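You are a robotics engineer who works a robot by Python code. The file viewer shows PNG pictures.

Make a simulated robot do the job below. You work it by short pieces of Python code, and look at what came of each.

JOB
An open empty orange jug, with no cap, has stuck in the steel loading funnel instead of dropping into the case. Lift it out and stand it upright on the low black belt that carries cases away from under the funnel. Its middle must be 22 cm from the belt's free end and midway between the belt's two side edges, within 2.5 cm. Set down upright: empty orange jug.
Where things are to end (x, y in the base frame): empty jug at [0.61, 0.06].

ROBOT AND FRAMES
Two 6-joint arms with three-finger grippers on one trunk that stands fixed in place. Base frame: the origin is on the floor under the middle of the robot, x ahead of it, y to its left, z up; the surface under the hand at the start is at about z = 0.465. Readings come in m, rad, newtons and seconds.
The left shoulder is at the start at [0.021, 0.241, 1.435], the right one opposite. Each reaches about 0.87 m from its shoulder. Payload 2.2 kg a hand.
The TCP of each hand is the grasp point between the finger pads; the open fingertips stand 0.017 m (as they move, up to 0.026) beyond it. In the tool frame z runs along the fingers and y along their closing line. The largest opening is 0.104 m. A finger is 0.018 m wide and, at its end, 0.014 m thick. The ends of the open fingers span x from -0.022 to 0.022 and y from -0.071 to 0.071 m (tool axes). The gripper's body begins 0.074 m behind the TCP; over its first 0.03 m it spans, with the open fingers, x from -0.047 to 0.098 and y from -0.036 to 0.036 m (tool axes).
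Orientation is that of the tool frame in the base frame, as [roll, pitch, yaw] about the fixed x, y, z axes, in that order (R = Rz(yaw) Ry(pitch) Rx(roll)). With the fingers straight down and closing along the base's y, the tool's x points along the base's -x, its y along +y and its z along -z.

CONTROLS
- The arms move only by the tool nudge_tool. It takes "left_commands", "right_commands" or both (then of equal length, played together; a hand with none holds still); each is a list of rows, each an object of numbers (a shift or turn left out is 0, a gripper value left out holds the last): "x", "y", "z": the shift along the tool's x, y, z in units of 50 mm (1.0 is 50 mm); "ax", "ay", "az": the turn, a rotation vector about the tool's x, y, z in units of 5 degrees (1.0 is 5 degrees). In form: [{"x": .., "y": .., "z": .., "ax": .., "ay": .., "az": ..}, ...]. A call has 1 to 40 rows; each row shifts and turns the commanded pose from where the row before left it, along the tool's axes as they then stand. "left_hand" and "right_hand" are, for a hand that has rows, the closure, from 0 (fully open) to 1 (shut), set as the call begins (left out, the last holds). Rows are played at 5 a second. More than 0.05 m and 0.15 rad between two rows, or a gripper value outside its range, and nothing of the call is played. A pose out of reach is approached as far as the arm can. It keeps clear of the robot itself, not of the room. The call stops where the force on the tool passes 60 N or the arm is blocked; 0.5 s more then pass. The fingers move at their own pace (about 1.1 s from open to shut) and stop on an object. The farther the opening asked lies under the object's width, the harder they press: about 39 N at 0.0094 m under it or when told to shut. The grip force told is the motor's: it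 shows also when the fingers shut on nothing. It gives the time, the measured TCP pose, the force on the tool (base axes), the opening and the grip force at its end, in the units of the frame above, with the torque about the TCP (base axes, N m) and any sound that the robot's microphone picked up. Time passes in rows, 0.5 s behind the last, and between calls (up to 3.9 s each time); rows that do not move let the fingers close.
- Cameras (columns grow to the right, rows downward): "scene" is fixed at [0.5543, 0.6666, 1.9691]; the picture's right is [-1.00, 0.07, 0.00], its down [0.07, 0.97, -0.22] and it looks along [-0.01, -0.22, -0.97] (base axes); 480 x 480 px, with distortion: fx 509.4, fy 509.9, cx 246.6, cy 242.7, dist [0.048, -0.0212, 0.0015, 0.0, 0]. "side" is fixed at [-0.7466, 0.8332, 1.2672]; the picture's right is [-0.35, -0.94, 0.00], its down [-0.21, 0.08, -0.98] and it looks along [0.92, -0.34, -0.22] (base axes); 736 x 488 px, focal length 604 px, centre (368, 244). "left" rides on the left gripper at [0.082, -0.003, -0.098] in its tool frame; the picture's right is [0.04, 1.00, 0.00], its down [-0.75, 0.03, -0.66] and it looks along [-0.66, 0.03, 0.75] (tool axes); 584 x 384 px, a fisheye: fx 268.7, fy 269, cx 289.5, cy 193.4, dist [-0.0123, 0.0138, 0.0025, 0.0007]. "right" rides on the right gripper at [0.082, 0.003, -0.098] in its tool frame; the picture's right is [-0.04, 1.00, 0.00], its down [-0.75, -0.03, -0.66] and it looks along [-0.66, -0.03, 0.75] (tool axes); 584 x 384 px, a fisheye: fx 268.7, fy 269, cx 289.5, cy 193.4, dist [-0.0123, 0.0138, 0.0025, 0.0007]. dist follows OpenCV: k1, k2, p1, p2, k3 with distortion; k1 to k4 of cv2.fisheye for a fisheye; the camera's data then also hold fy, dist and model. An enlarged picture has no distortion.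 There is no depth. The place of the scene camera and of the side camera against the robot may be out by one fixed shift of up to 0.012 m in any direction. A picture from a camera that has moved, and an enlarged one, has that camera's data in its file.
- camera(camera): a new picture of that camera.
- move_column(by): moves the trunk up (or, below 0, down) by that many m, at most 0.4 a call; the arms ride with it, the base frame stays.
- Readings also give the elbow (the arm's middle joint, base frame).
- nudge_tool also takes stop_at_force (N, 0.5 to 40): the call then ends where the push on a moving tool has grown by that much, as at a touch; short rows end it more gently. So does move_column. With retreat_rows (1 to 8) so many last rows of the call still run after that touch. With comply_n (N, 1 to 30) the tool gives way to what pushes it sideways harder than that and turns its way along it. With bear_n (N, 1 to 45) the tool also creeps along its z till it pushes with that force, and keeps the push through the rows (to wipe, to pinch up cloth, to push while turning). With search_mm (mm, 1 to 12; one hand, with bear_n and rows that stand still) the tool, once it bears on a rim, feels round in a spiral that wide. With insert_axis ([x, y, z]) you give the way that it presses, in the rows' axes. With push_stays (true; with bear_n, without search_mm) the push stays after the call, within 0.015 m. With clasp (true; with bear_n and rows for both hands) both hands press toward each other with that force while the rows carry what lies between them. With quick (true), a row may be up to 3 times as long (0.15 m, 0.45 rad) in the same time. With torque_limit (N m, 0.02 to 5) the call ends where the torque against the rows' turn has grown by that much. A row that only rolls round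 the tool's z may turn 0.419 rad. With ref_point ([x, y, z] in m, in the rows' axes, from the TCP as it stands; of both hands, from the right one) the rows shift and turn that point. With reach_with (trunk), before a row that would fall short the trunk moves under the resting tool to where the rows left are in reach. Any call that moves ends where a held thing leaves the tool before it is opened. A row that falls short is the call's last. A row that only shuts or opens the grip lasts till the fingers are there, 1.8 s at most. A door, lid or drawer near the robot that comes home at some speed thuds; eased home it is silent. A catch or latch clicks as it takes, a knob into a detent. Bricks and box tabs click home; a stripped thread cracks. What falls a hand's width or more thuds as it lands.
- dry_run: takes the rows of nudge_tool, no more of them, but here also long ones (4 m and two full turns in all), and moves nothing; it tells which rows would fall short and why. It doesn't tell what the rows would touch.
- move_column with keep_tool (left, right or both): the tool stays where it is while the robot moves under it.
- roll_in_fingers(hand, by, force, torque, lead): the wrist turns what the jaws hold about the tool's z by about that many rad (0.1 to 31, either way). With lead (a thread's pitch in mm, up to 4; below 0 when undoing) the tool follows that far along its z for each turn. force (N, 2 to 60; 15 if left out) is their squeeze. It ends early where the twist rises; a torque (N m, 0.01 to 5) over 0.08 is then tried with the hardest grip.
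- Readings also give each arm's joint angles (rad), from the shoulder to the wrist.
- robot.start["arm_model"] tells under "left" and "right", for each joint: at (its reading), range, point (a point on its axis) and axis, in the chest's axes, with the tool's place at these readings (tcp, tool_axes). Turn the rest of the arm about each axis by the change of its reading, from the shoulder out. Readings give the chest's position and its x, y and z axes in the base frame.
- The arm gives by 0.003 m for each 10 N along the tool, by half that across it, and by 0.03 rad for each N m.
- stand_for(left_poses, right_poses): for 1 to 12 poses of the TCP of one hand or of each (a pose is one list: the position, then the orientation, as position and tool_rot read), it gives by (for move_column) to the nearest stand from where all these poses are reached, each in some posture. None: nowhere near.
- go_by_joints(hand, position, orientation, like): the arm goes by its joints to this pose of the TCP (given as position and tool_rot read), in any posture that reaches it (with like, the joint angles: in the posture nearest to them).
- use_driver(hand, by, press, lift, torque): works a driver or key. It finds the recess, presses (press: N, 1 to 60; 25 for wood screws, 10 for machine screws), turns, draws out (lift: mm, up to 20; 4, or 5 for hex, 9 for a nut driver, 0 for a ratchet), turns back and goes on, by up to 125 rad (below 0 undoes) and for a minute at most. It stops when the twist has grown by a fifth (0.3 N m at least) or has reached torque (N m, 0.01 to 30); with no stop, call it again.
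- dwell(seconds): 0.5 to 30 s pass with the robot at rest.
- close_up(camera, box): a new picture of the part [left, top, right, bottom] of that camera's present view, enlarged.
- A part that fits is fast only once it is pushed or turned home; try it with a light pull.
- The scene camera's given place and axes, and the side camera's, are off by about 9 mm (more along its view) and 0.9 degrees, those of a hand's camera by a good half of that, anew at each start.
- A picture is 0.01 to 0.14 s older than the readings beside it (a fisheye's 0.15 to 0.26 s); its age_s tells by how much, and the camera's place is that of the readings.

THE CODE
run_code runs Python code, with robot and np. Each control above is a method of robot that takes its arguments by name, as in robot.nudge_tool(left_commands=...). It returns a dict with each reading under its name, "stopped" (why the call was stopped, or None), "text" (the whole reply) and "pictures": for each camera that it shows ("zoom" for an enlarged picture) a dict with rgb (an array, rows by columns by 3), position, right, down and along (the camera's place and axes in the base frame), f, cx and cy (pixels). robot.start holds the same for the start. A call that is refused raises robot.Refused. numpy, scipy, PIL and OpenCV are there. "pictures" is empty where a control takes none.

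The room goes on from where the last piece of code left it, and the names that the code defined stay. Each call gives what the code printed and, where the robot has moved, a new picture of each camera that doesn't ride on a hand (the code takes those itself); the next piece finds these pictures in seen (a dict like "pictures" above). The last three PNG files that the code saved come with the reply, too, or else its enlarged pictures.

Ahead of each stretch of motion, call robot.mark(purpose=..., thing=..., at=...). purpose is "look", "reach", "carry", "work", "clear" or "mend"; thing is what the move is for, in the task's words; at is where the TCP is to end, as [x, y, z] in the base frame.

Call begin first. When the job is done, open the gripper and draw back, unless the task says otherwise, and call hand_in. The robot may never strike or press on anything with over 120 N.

Request:
begin()

```text
The code runs in /workdir/runs/start0.
clock: 0.0
left_position: [0.3904, 0.4759, 1.2918]
left_tool_rot: [-3.138, -0.001, -3.142]
left_force: [-0.9, 0.1, 0.2]
left_ft_torque: [0.02, 0.01, 0.0]
left_opening: 0.1041
left_grasp_force: 0.1
left_joint angles: [-0.23, 2.149, 0.0, 1.864, 2.068, -1.185, 0.264]
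left_elbow: [0.0939, 0.5272, 1.6079]
right_position: [0.6333, 0.0034, 1.2955]
right_tool_rot: [3.141, 0.001, 3.141]
right_force: [-0.4, 0.2, 0.1]
right_ft_torque: [-0.01, 0.0, 0.03]
right_opening: 0.104
right_grasp_force: 0.0
right_joint angles: [1.559, -0.38, 0.0, 0.255, -0.005, -1.812, 0.38]
right_elbow: [0.3406, -0.113, 1.4612]
trunk travel left (down, up): [-0.627, 0.115]
chest position: [0.0014, 0.0007, 1.435]
chest axes: [[1.0, -0.0002, -0.0031], [0.0002, 1.0, -0.0003], [0.0031, 0.0003, 1.0]]
at 0 s; pictures: scene, side
```

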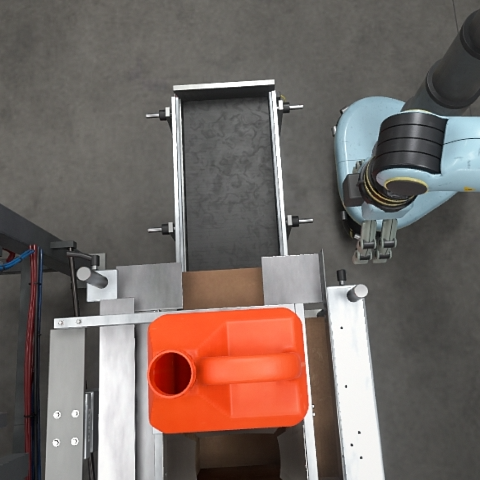

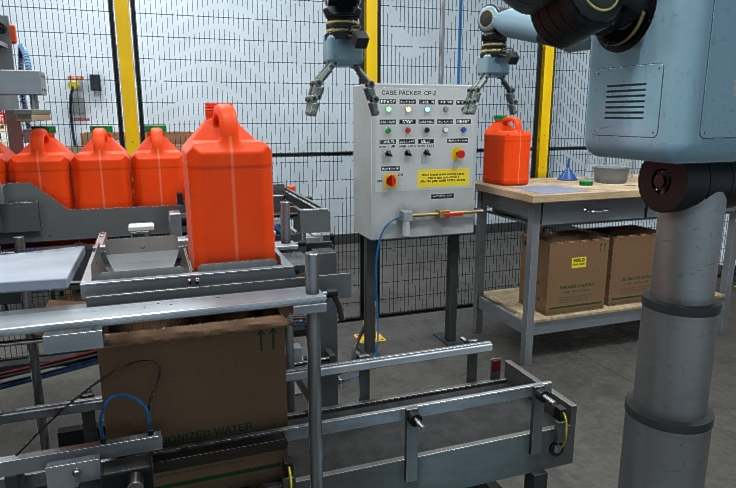

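```python
from PIL import Image
import cv2
print(robot.start.keys())
for k,v in robot.start['pictures'].items():
    print(k,{a:b for a,b in v.items() if a!='rgb'})
print(robot.start['arm_model'])
a=robot.close_up(camera='scene',box=[120,270,340,480])
b=robot.close_up(camera='side',box=[120,80,340,320])
c=robot.camera(camera='left')
for n,r in (('a',a),('b',b),('c',c)):
    for k,v in r['pictures'].items():
        print(n,k,v['rgb'].shape,{a:b for a,b in v.items() if a!='rgb'})
        Image.fromarray(v['rgb']).save(f'{n}.png')
```

```text
dict_keys(['stopped', 'text', 'clock', 'left_position', 'left_tool_rot', 'left_force', 'left_ft_torque', 'left_opening', 'left_grasp_force', 'left_joint angles', 'left_elbow', 'right_position', 'right_tool_rot', 'right_force', 'right_ft_torque', 'right_opening', 'right_grasp_force', 'right_joint angles', 'right_elbow', 'trunk travel left (down, up)', 'chest position', 'chest axes', 'pictures', 'arm_model'])
scene {'position': array([0.5543, 0.6666, 1.9691]), 'right': array([-0.9978,  0.067 ,  0.    ]), 'down': array([ 0.0653,  0.9723, -0.2246]), 'along': array([-0.015 , -0.2241, -0.9745]), 'f': 509.4, 'cx': 246.6, 'cy': 242.7, 'fy': 509.9, 'dist': array([ 0.048 , -0.0212,  0.0015,  0.    ,  0.    ]), 'model': 'radial', 'age_s': 0.097}
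right {'position': array([0.5513, 0.0074, 1.3927]), 'right': array([ 4.120e-02,  9.992e-01, -5.000e-04]), 'down': array([ 0.7549, -0.0307,  0.6552]), 'along': array([ 0.6546, -0.0274, -0.7555]), 'f': 268.7, 'cx': 289.5, 'cy': 193.4, 'fy': 269.0, 'dist': array([-0.0123,  0.0138,  0.0025,  0.0007]), 'model': 'fisheye', 'age_s': 0.229}
left {'position': array([0.3077, 0.4725, 1.3897]), 'right': array([-3.950e-02,  9.992e-01, -4.000e-04]), 'down': array([0.7537, 0.03  , 0.6566]), 'along': array([ 0.6561,  0.0256, -0.7543]), 'f': 268.7, 'cx': 289.5, 'cy': 193.4, 'fy': 269.0, 'dist': array([-0.0123,  0.0138,  0.0025,  0.0007]), 'model': 'fisheye', 'age_s': 0.175}
side {'position': array([-0.7466,  0.8332,  1.2672]), 'right': array([-0.3453, -0.9385,  0.    ]), 'down': array([-0.2066,  0.076 , -0.9755]), 'along': array([ 0.9155, -0.3368, -0.2201]), 'f': 603.8, 'cx': 368.0, 'cy': 244.0, 'age_s': 0.088}
{'left': {'at': [-0.23091, 2.14885, 0.0, 1.86471, 2.06839, -1.18578, 0.26442], 'range': [[-1.15192, 2.96706], [-0.40143, 2.56563], [0.0, 0.0], [0.03491, 2.51327], [-2.86234, 2.86234], [-2.00713, 2.00713], [-3.00197, 3.00197]], 'point': [[0.0194, 0.1698, 0.0003], [0.0194, 0.2408, 0.0003], [0.0323, 0.327, 0.0551], [0.0919, 0.5282, 0.176], [0.1949, 0.528, 0.1517], [0.3878, 0.4758, 0.0713], [0.388, 0.4757, 0.0163]], 'axis': [[0.0, -1.0, -0.0003], [0.9735, 0.0001, -0.2285], [0.0, 0.0, 0.0], [-0.1914, 0.5466, -0.8152], [-0.8956, 0.2426, 0.3729], [-0.2615, -0.9652, -0.0002], [-0.0029, 0.0006, 1.0]], 'slides': [False, False, False, False, False, False, False], 'tcp': [0.3884, 0.4756, -0.1408], 'tool_axes': [[-1.0, 0.0002, -0.0029], [0.0002, 1.0, -0.0006], [0.0029, -0.0006, -1.0]]}, 'right': {'at': [1.55893, -0.38066, 0.0, 0.25499, -0.00559, -1.81235, 0.37978], 'range': [[-1.15192, 2.96706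], [-0.40143, 2.56563], [0.0, 0.0], [0.03491, 2.51327], [-2.86234, 2.86234], [-2.00713, 2.00713], [-3.00197, 3.00197]], 'point': [[0.0194, -0.1706, 0.0002], [0.0194, -0.2416, 0.0002], [0.115, -0.2033, -0.0009], [0.3384, -0.1141, 0.027], [0.4365, -0.0748, 0.022], [0.6307, 0.0027, 0.0741], [0.6308, 0.0027, 0.0191]], 'axis': [[0.0, -1.0, -0.0003], [-0.0115, 0.0003, -0.9999], [0.0, 0.0, 0.0], [0.3715, -0.9284, -0.0045], [0.9012, 0.3595, 0.242], [0.3703, -0.9289, 0.0009], [0.003, 0.0003, -1.0]], 'slides': [False, False, False, False, False, False, False], 'tcp': [0.6313, 0.0027, -0.1381], 'tool_axes': [[-1.0, 0.0005, -0.003], [0.0005, 1.0, 0.0003], [0.003, 0.0003, -1.0]]}}
a zoom (480, 480, 3) {'position': array([0.5543, 0.6666, 1.9691]), 'right': array([-0.9978,  0.067 ,  0.    ]), 'down': array([ 0.0653,  0.9723, -0.2246]), 'along': array([-0.015 , -0.2241, -0.9745]), 'f': 1114.0, 'cx': 275.9, 'cy': -46.1, 'age_s': 0.097}
b zoom (488, 736, 3) {'position': array([-0.7466,  0.8332,  1.2672]), 'right': array([-0.3453, -0.9385,  0.    ]), 'down': array([-0.2066,  0.076 , -0.9755]), 'along': array([ 0.9155, -0.3368, -0.2201]), 'f': 1227.7, 'cx': 648.6, 'cy': 333.5, 'age_s': 0.088}
c left (384, 584, 3) {'position': array([0.3077, 0.4725, 1.3897]), 'right': array([-3.950e-02,  9.992e-01, -4.000e-04]), 'down': array([0.7537, 0.03  , 0.6566]), 'along': array([ 0.6561,  0.0256, -0.7543]), 'f': 268.7, 'cx': 289.5, 'cy': 193.4, 'fy': 269.0, 'dist': array([-0.0123,  0.0138,  0.0025,  0.0007]), 'model': 'fisheye', 'age_s': 0.175}
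at 0 s; pictures: a.png, b.png, c.png
```

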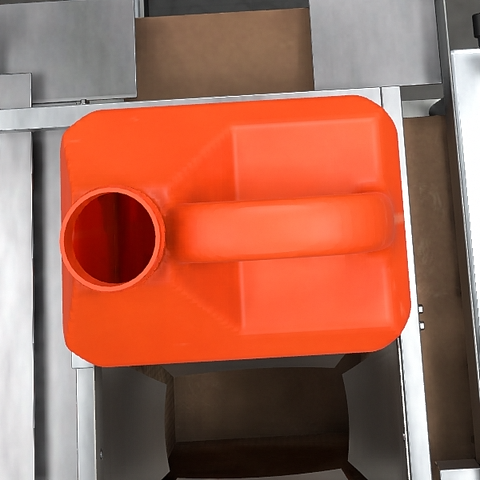

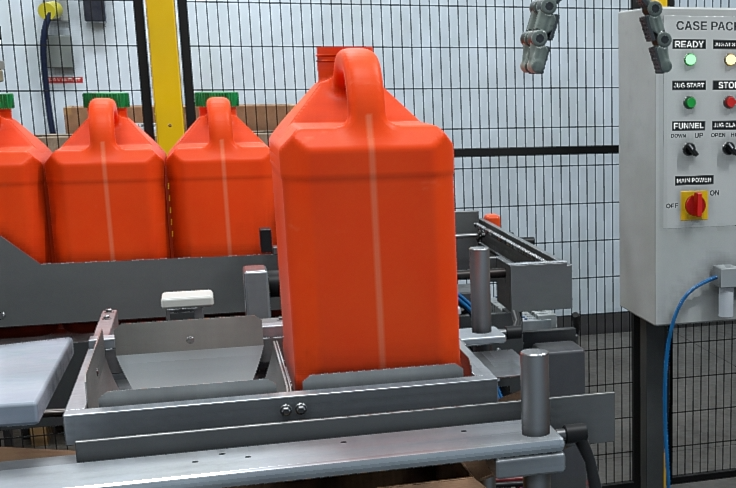

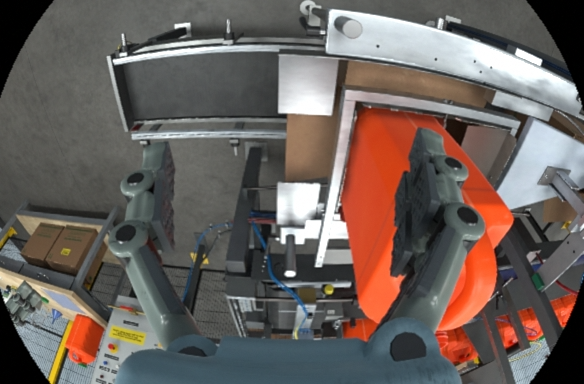

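```python
def ray(p,u,v):
    K=np.array([[p['f'],0,p['cx']],[0,p.get('fy',p['f']),p['cy']],[0,0,1.]])
    pt=np.array([[[u,v]]],float)
    if p.get('model')=='fisheye': n=cv2.fisheye.undistortPoints(pt,K,np.array(p['dist']).reshape(4,1))[0,0]
    elif 'dist' in p and p.get('model')=='radial': n=cv2.undistortPoints(pt,K,np.array(p['dist']))[0,0]
    else: n=np.array([(u-p['cx'])/p['f'],(v-p['cy'])/p.get('fy',p['f'])])
    d=n[0]*np.array(p['right'])+n[1]*np.array(p['down'])+np.array(p['along'])
    return np.array(p['position']),d/np.linalg.norm(d)
def proj(p,X):
    X=np.array(X,float)-np.array(p['position'])
    c=np.array([X@p['right'],X@p['down'],X@p['along']])
    K=np.array([[p['f'],0,p['cx']],[0,p.get('fy',p['f']),p['cy']],[0,0,1.]])
    if p.get('model')=='fisheye': return cv2.fisheye.projectPoints(c.reshape(1,1,3),np.zeros(3),np.zeros(3),K,np.array(p['dist']).reshape(4,1))[0].ravel()
    D=np.array(p['dist']) if p.get('model')=='radial' else np.zeros(5)
    return cv2.projectPoints(c.reshape(1,1,3),np.zeros(3),np.zeros(3),K,D)[0].ravel()
def atz(p,u,v,z):
    o,d=ray(p,u,v); return o+d*(z-o[2])/d[2]
def atx(p,u,v,x):
    o,d=ray(p,u,v); return o+d*(x-o[0])/d[0]
def tri(*obs):
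    A=np.zeros((3,3));b=np.zeros(3);rs=[ray(*o) for o in obs]
    for o,d in rs:
        M=np.eye(3)-np.outer(d,d);A+=M;b+=M@o
    X=np.linalg.solve(A,b)
    return X,[float(np.linalg.norm(np.cross(X-o,d))) for o,d in rs]
def save(p,n,s=1):
    im=Image.fromarray(p['rgb'])
    if s!=1: im=im.resize((int(im.width*s),int(im.height*s)),Image.LANCZOS)
    im.save(n)
np.set_printoptions(precision=4,suppress=True)
A=a['pictures']['zoom'];B=b['pictures']['zoom'];L0=c['pictures']['left']
S0=robot.start['pictures']['scene'];D0=robot.start['pictures']['side'];R0=robot.start['pictures']['right']
print(tri((A,113,238),(B,345,47)))
print(tri((A,290,226),(B,358,47)))
E=robot.close_up(camera='scene',box=[130,70,340,290])['pictures']['zoom']
F=robot.close_up(camera='side',box=[280,300,600,488])['pictures']['zoom']
save(R0,'a.png',2);save(E,'b.png',2);save(F,'c.png',1.5)
```

```text
(array([0.6529, 0.673 , 1.2774]), [0.0030888334229035638, 0.003088833422903604])
(array([0.546 , 0.6729, 1.2766]), [0.0033347622323764183, 0.0033347622323768662])
at 0 s; pictures: a.png, b.png, c.png
```

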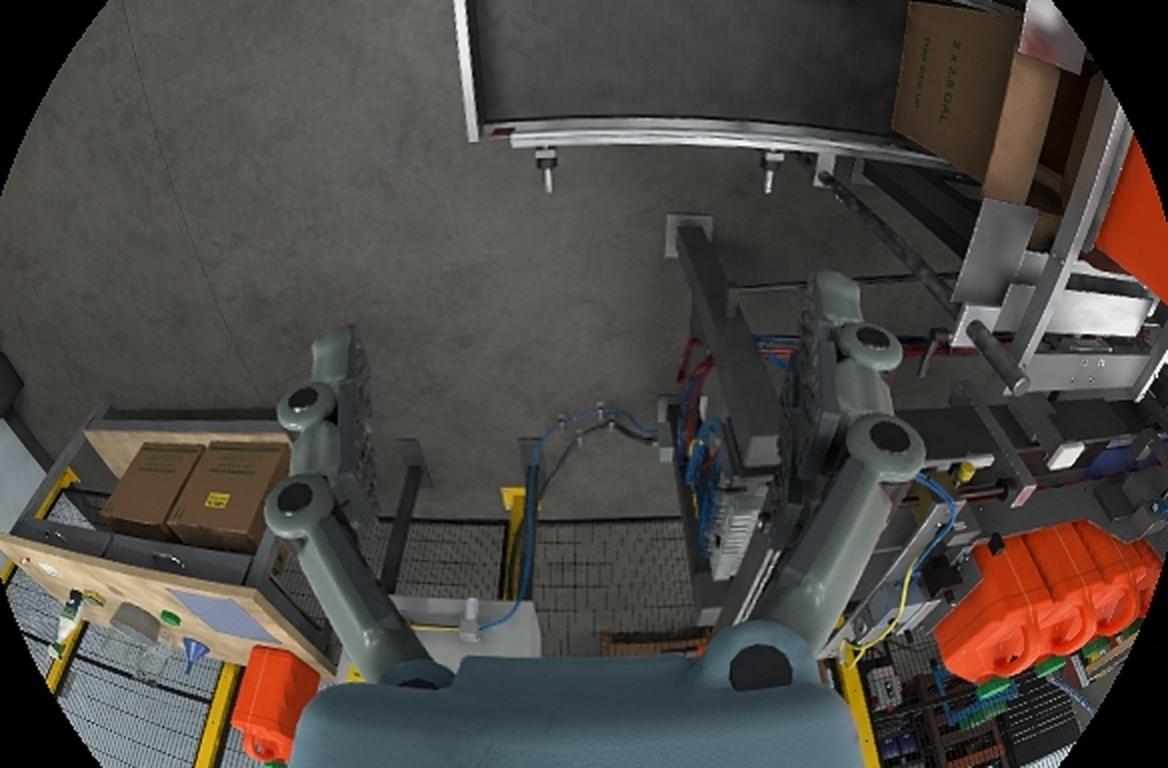

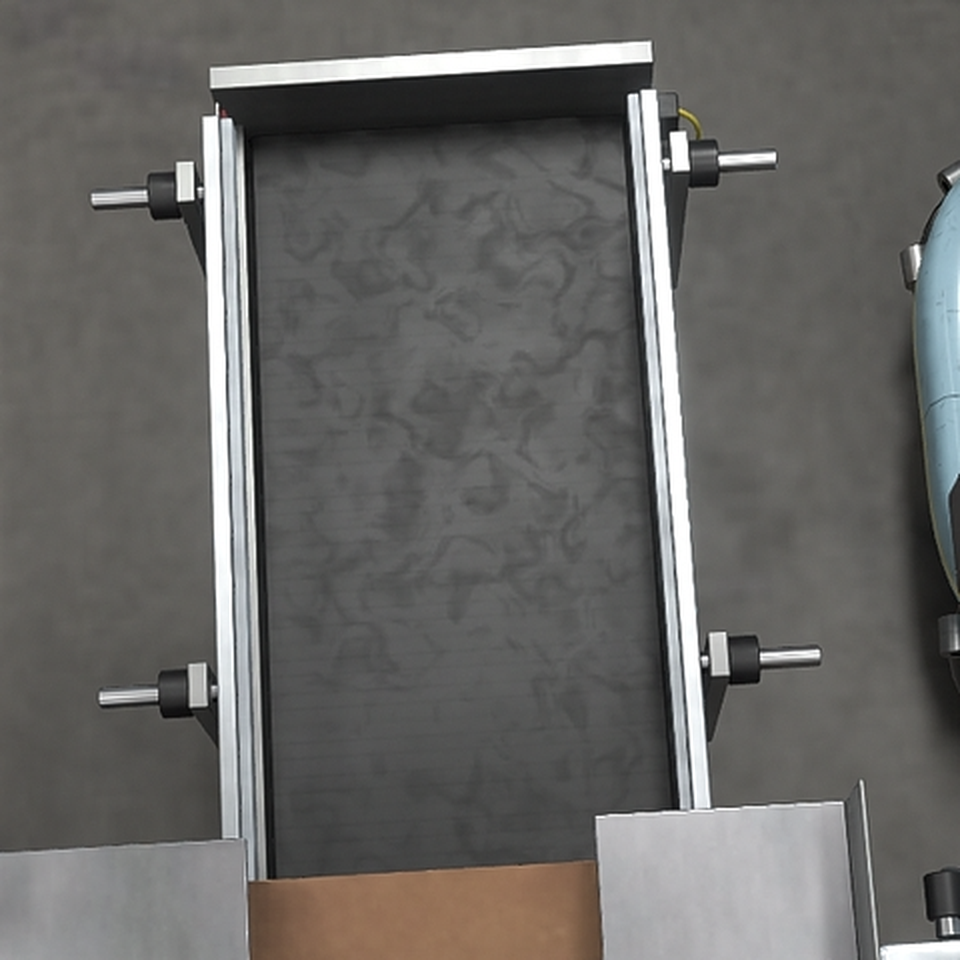

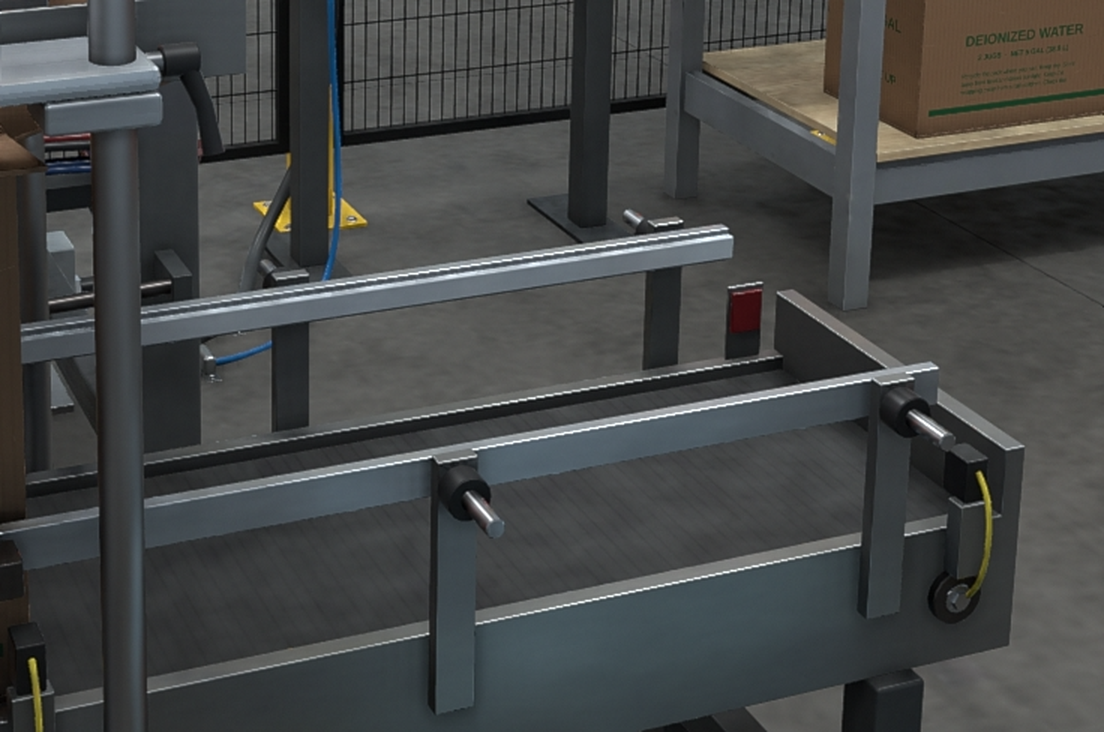

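```python
for uv in [(255,135),(625,115),(275,878),(668,808)]:
    print('belt',uv,atz(E,uv[0]/2,uv[1]/2,0.465))
print('stop far top',tri((E,211/2,68/2),(F,790/1.5,290/1.5),(R0,470/2,140/2)))
print('stop near top',tri((E,652/2,42/2),(F,1024/1.5,446/1.5)))
print('far rail end',tri((E,217/2,117/2),(F,727/1.5,228/1.5),(R0,511/2,141/2)))
print('near rail end',tri((E,642/2,92/2),(F,932/1.5,364/1.5)))
print('near pin1',tri((E,776/2,158/2),(F,949/1.5,441/1.5)))
print('near pin2',tri((E,820/2,654/2),(F,496/1.5,528/1.5),(L0,228,20)))
print('post near top',tri((S0,361,291),(B,535,352),(L0,351,28)))
print('post far top',tri((S0,84,274),(B,479,248),(L0,290,273),(R0,1020/2,385/2)))
G=robot.close_up(camera='side',box=[170,90,290,170])['pictures']['zoom']
H=robot.close_up(camera='left',box=[320,80,560,360])['pictures']['zoom']
I=robot.close_up(camera='side',box=[150,220,330,340])['pictures']['zoom']
save(G,'a.png',1.5);save(H,'b.png',2);save(I,'c.png',1.5)
```

```text
belt (255, 135) [ 0.7029 -0.1603  0.465 ]
belt (625, 115) [ 0.4289 -0.1582  0.465 ]
belt (275, 878) [0.7112 0.3966 0.465 ]
belt (668, 808) [0.4395 0.3659 0.465 ]
stop far top (array([ 0.7472, -0.1857,  0.5078]), [0.019833344414855427, 0.005972519281871559, 0.02057933166000031])
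stop near top (array([ 0.4125, -0.1777,  0.5177]), [0.0073113699866059634, 0.007311369986605755])
far rail end (array([ 0.7356, -0.1072,  0.5821]), [0.019298239961590278, 0.005179419555561094, 0.021432276604867535])
near rail end (array([ 0.4288, -0.1   ,  0.5892]), [0.0060156759082307994, 0.00601567590823094])
near pin1 (array([ 0.341 , -0.05  ,  0.5792]), [0.006279873639097076, 0.006279873639097062])
near pin2 (array([0.3519, 0.2964, 0.5759]), [0.010623135721192837, 0.003225922074677534, 0.011201721430634973])
post near top (array([0.3331, 0.5534, 1.0018]), [0.004367004008973284, 0.005273744290877129, 0.007868523636710653])
post far top (array([0.8594, 0.4898, 1.0328]), [0.014595606861992688, 0.01615937155425338, 0.011687744120172365, 0.016064541390751804])
at 0 s; pictures: a.png, b.png, c.png
```

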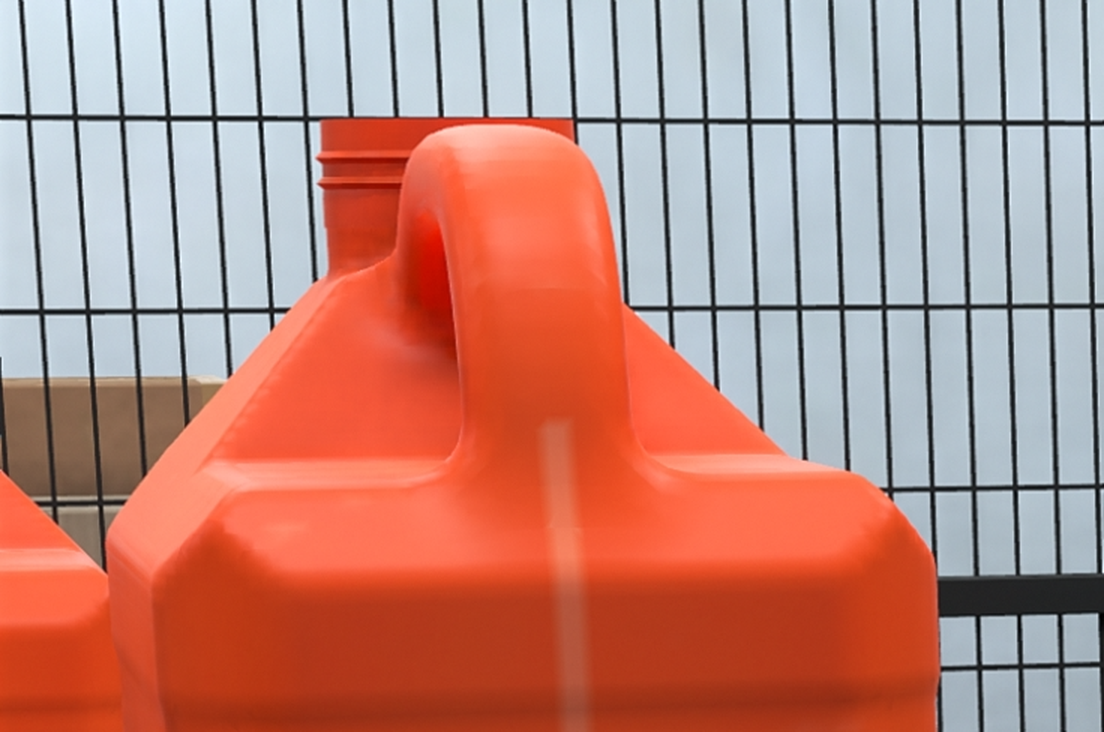

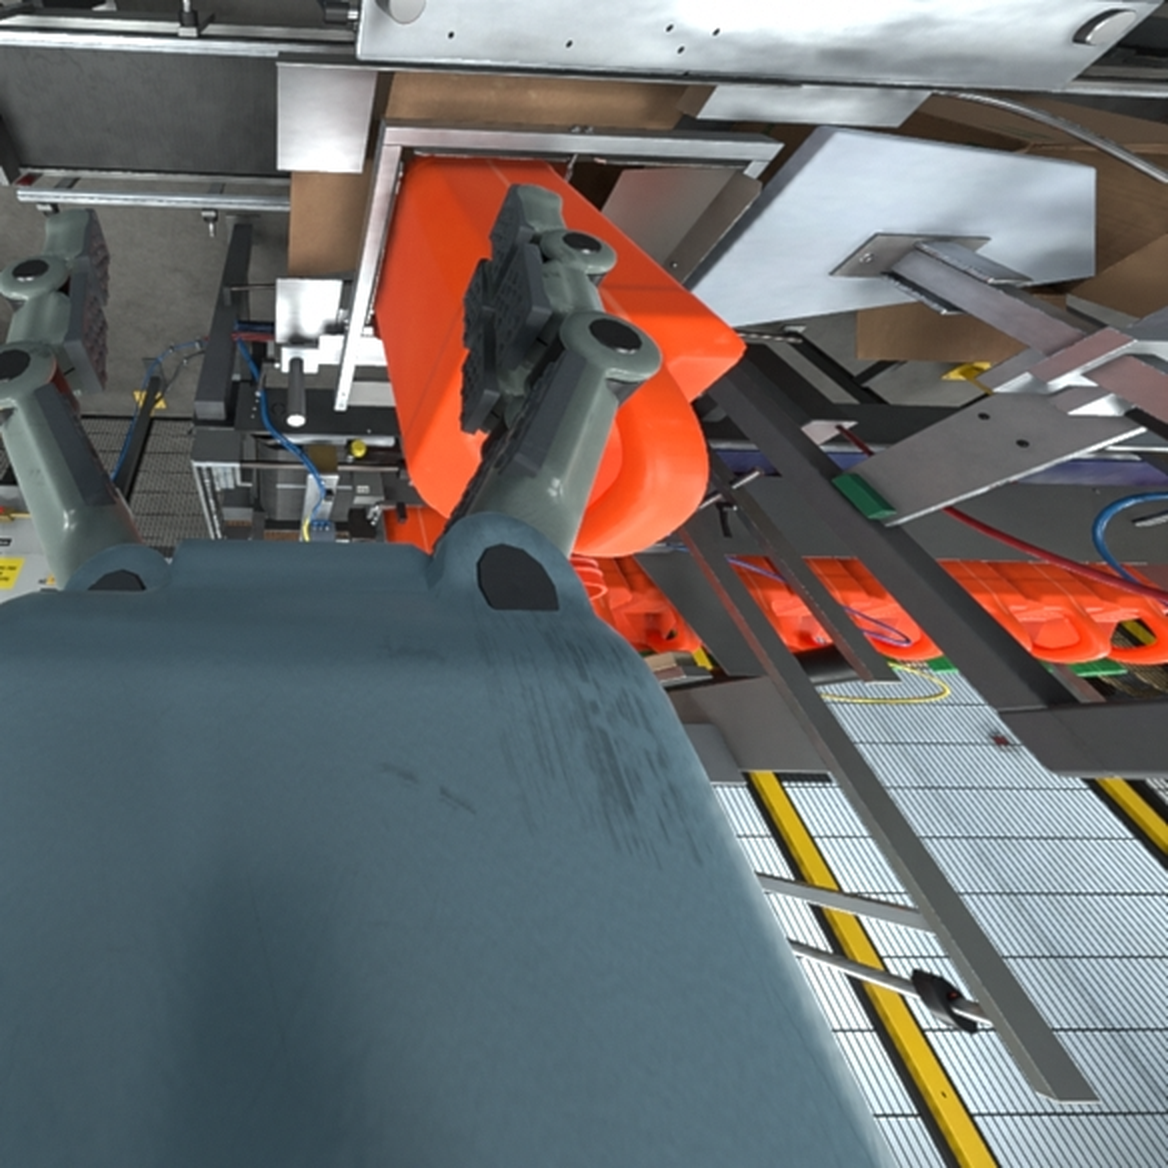

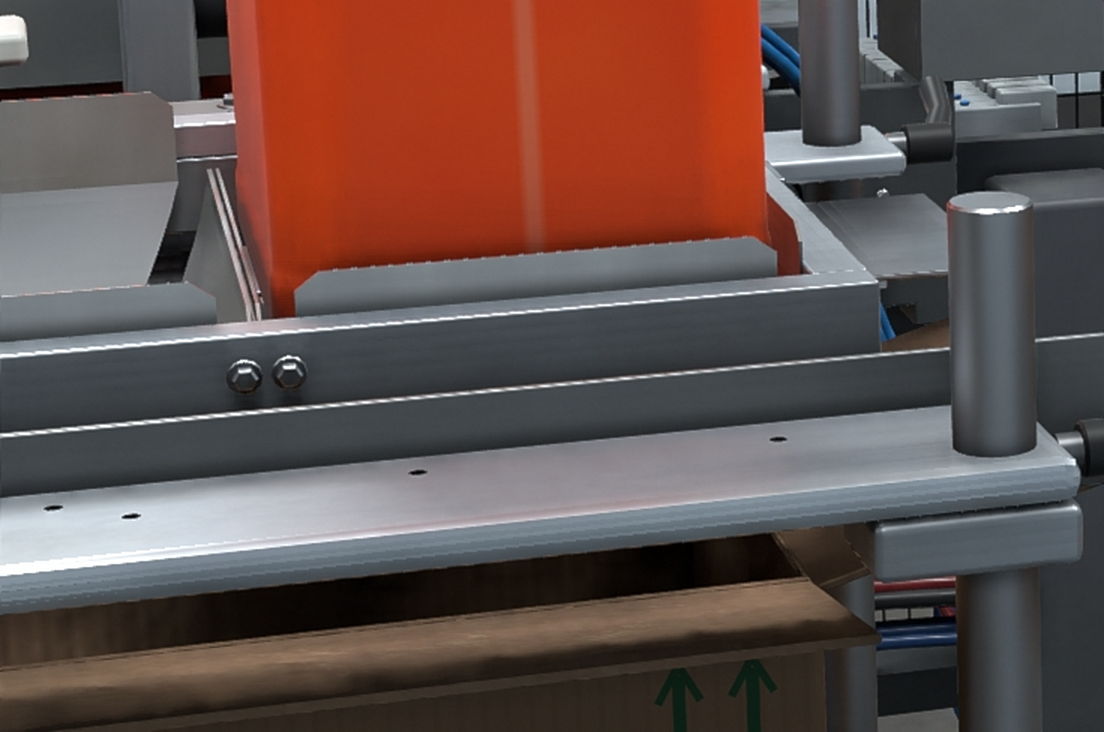

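```python
from PIL import ImageDraw
J=robot.close_up(camera='scene',box=[320,160,430,270])['pictures']['zoom']
K_=robot.close_up(camera='side',box=[280,40,410,126])['pictures']['zoom']
M_=robot.close_up(camera='side',box=[430,45,550,125])['pictures']['zoom']
lp=np.array(robot.start['left_position']);rp=np.array(robot.start['right_position'])
def mark(p,pts,n,s=2,col='lime'):
    im=Image.fromarray(p['rgb']).resize((int(p['rgb'].shape[1]*s),int(p['rgb'].shape[0]*s)),Image.LANCZOS);d=ImageDraw.Draw(im)
    for X in pts:
        u,v=proj(p,X)*s;d.line([u-6,v,u+6,v],fill=col);d.line([u,v-6,u,v+6],fill=col)
    im.save(n)
def tips(p): return [p,p+[0,-.06,-.017],p+[0.013,.06,-.017],p+[-0.013,.06,-.017]]
mark(J,tips(lp),'a.png');mark(K_,tips(lp),'b.png',1.5);mark(M_,tips(rp),'c.png',1.5)
```

```text
at 0 s; pictures: a.png, b.png, c.png
```

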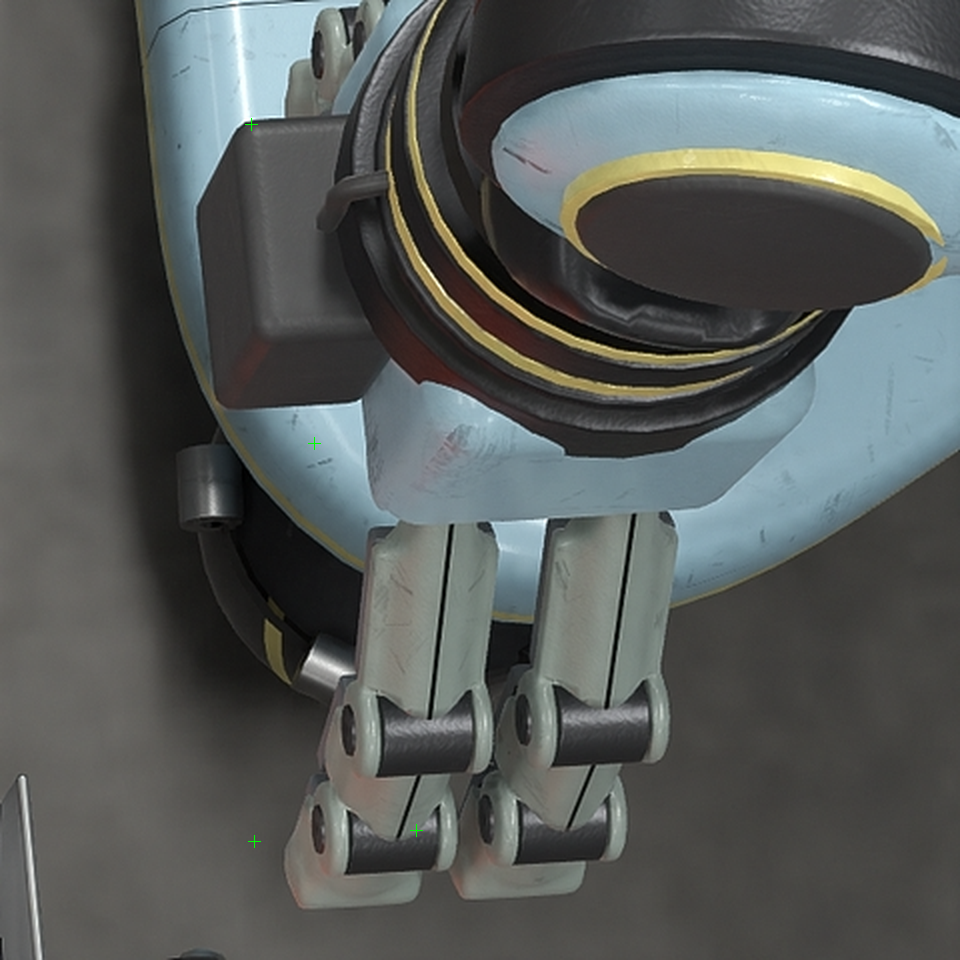

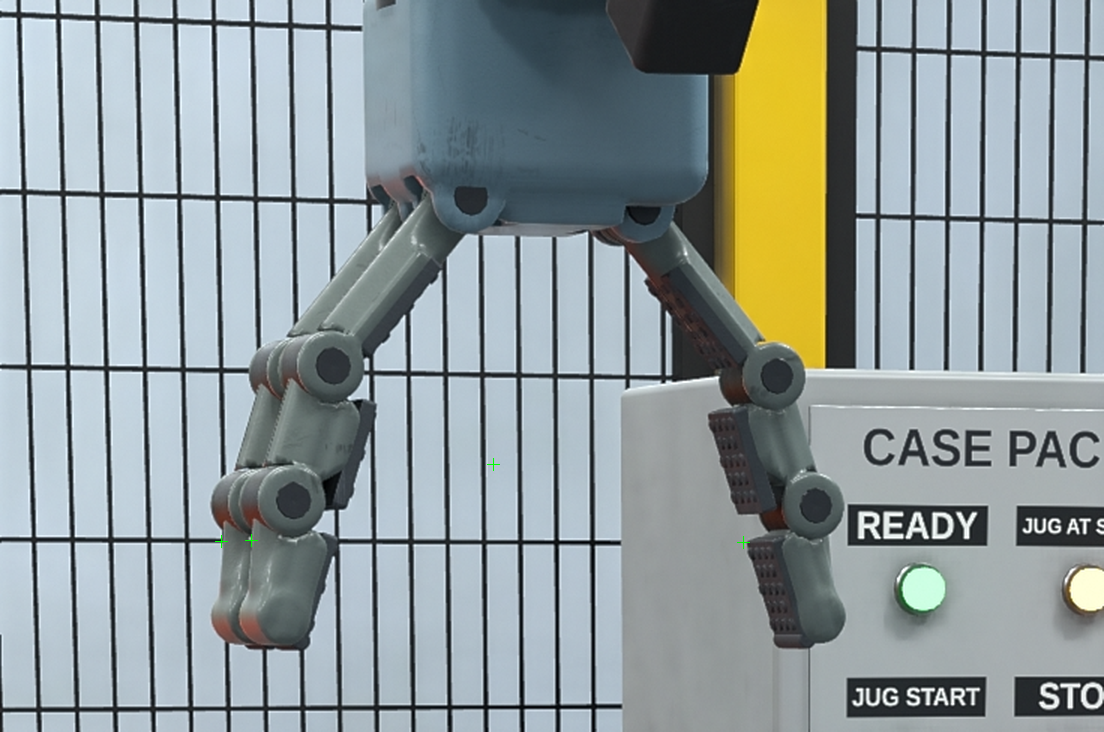

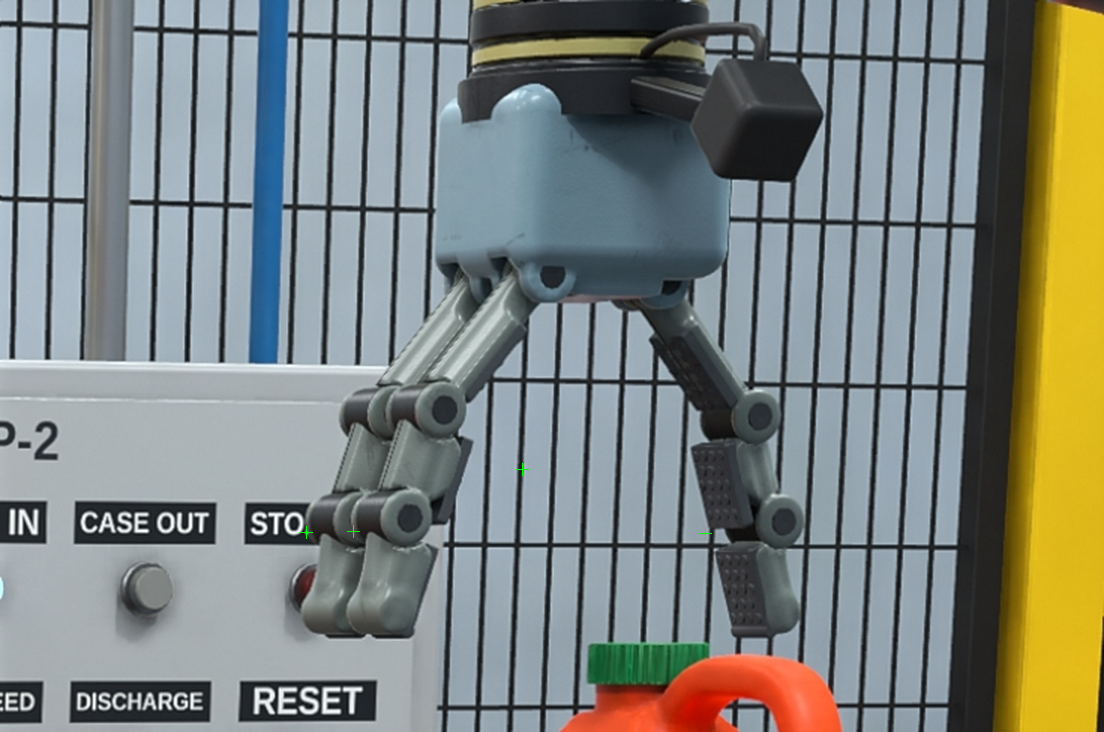

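```python
LA=robot.close_up(camera='left',box=[290,0,490,140])['pictures']['zoom']
LB=robot.close_up(camera='left',box=[90,10,340,175])['pictures']['zoom']
RA=robot.close_up(camera='right',box=[210,0,430,140])['pictures']['zoom']
save(LA,'a.png',2);save(LB,'b.png',2);save(RA,'c.png',2)
```

```text
at 0 s; pictures: a.png, b.png, c.png
```

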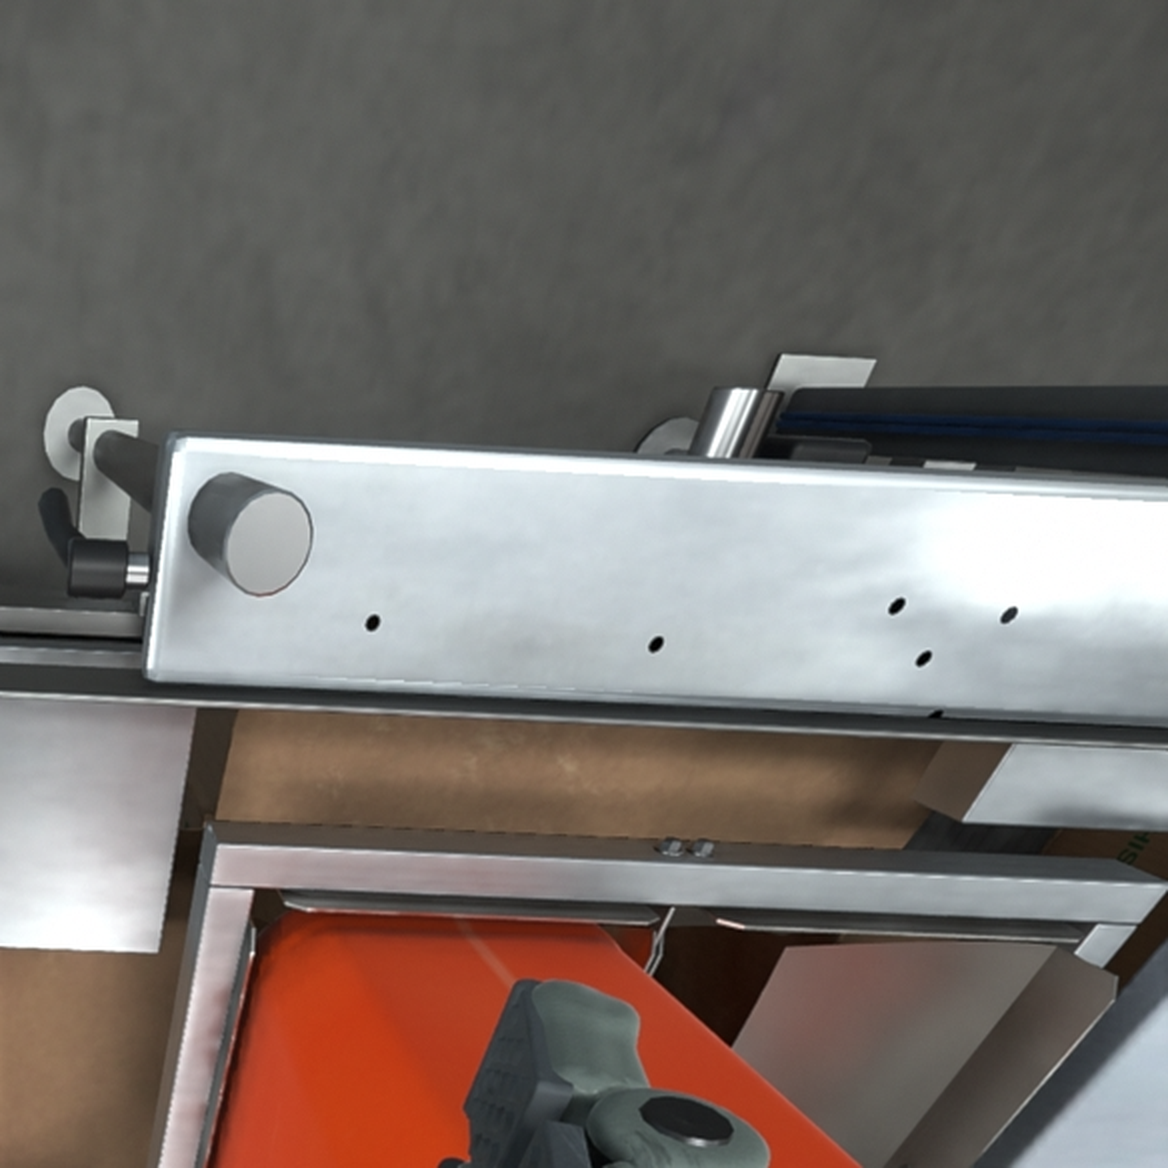

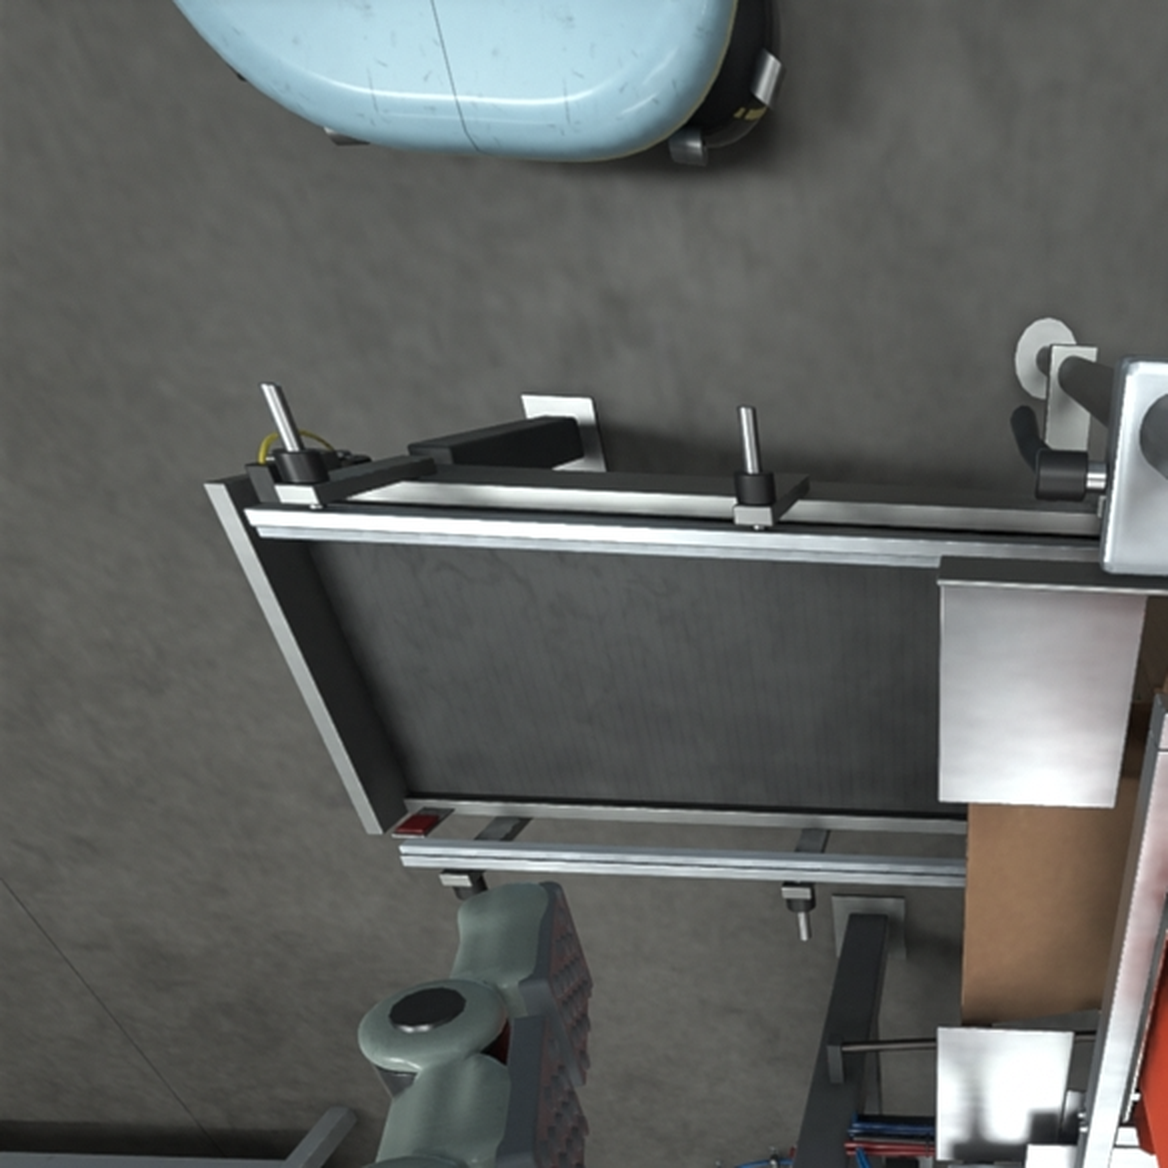

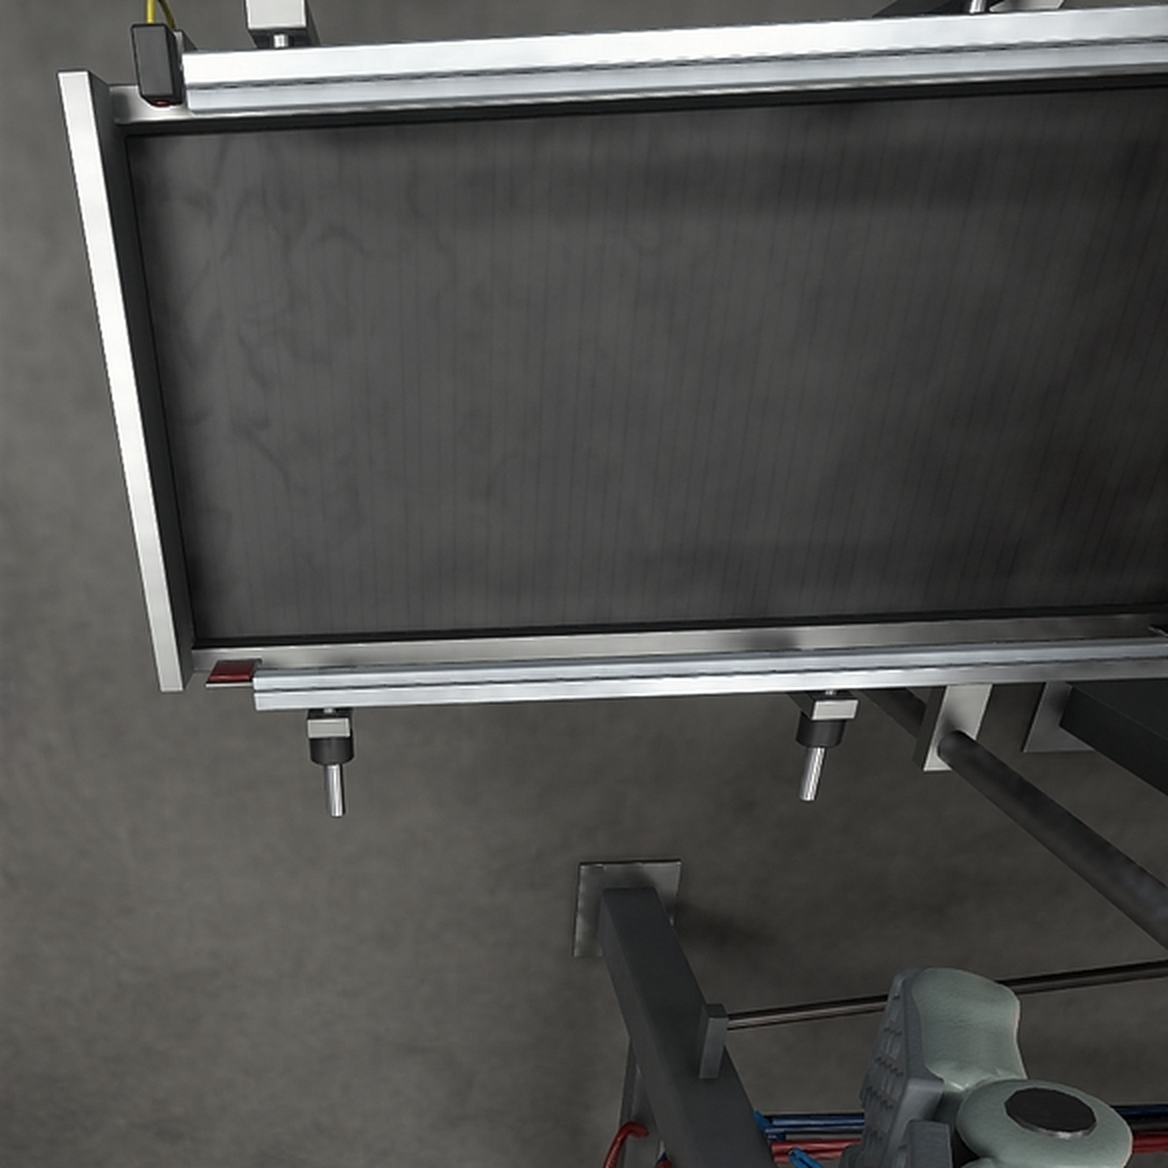

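```python
SA=robot.close_up(camera='scene',box=[200,240,440,480])['pictures']['zoom']
SB=robot.close_up(camera='scene',box=[30,220,210,400])['pictures']['zoom']
LC=robot.close_up(camera='left',box=[250,160,400,300])['pictures']['zoom']
save(SA,'a.png',2);save(SB,'b.png',2);save(LC,'c.png',2)
```

```text
at 0 s; pictures: a.png, b.png, c.png
```

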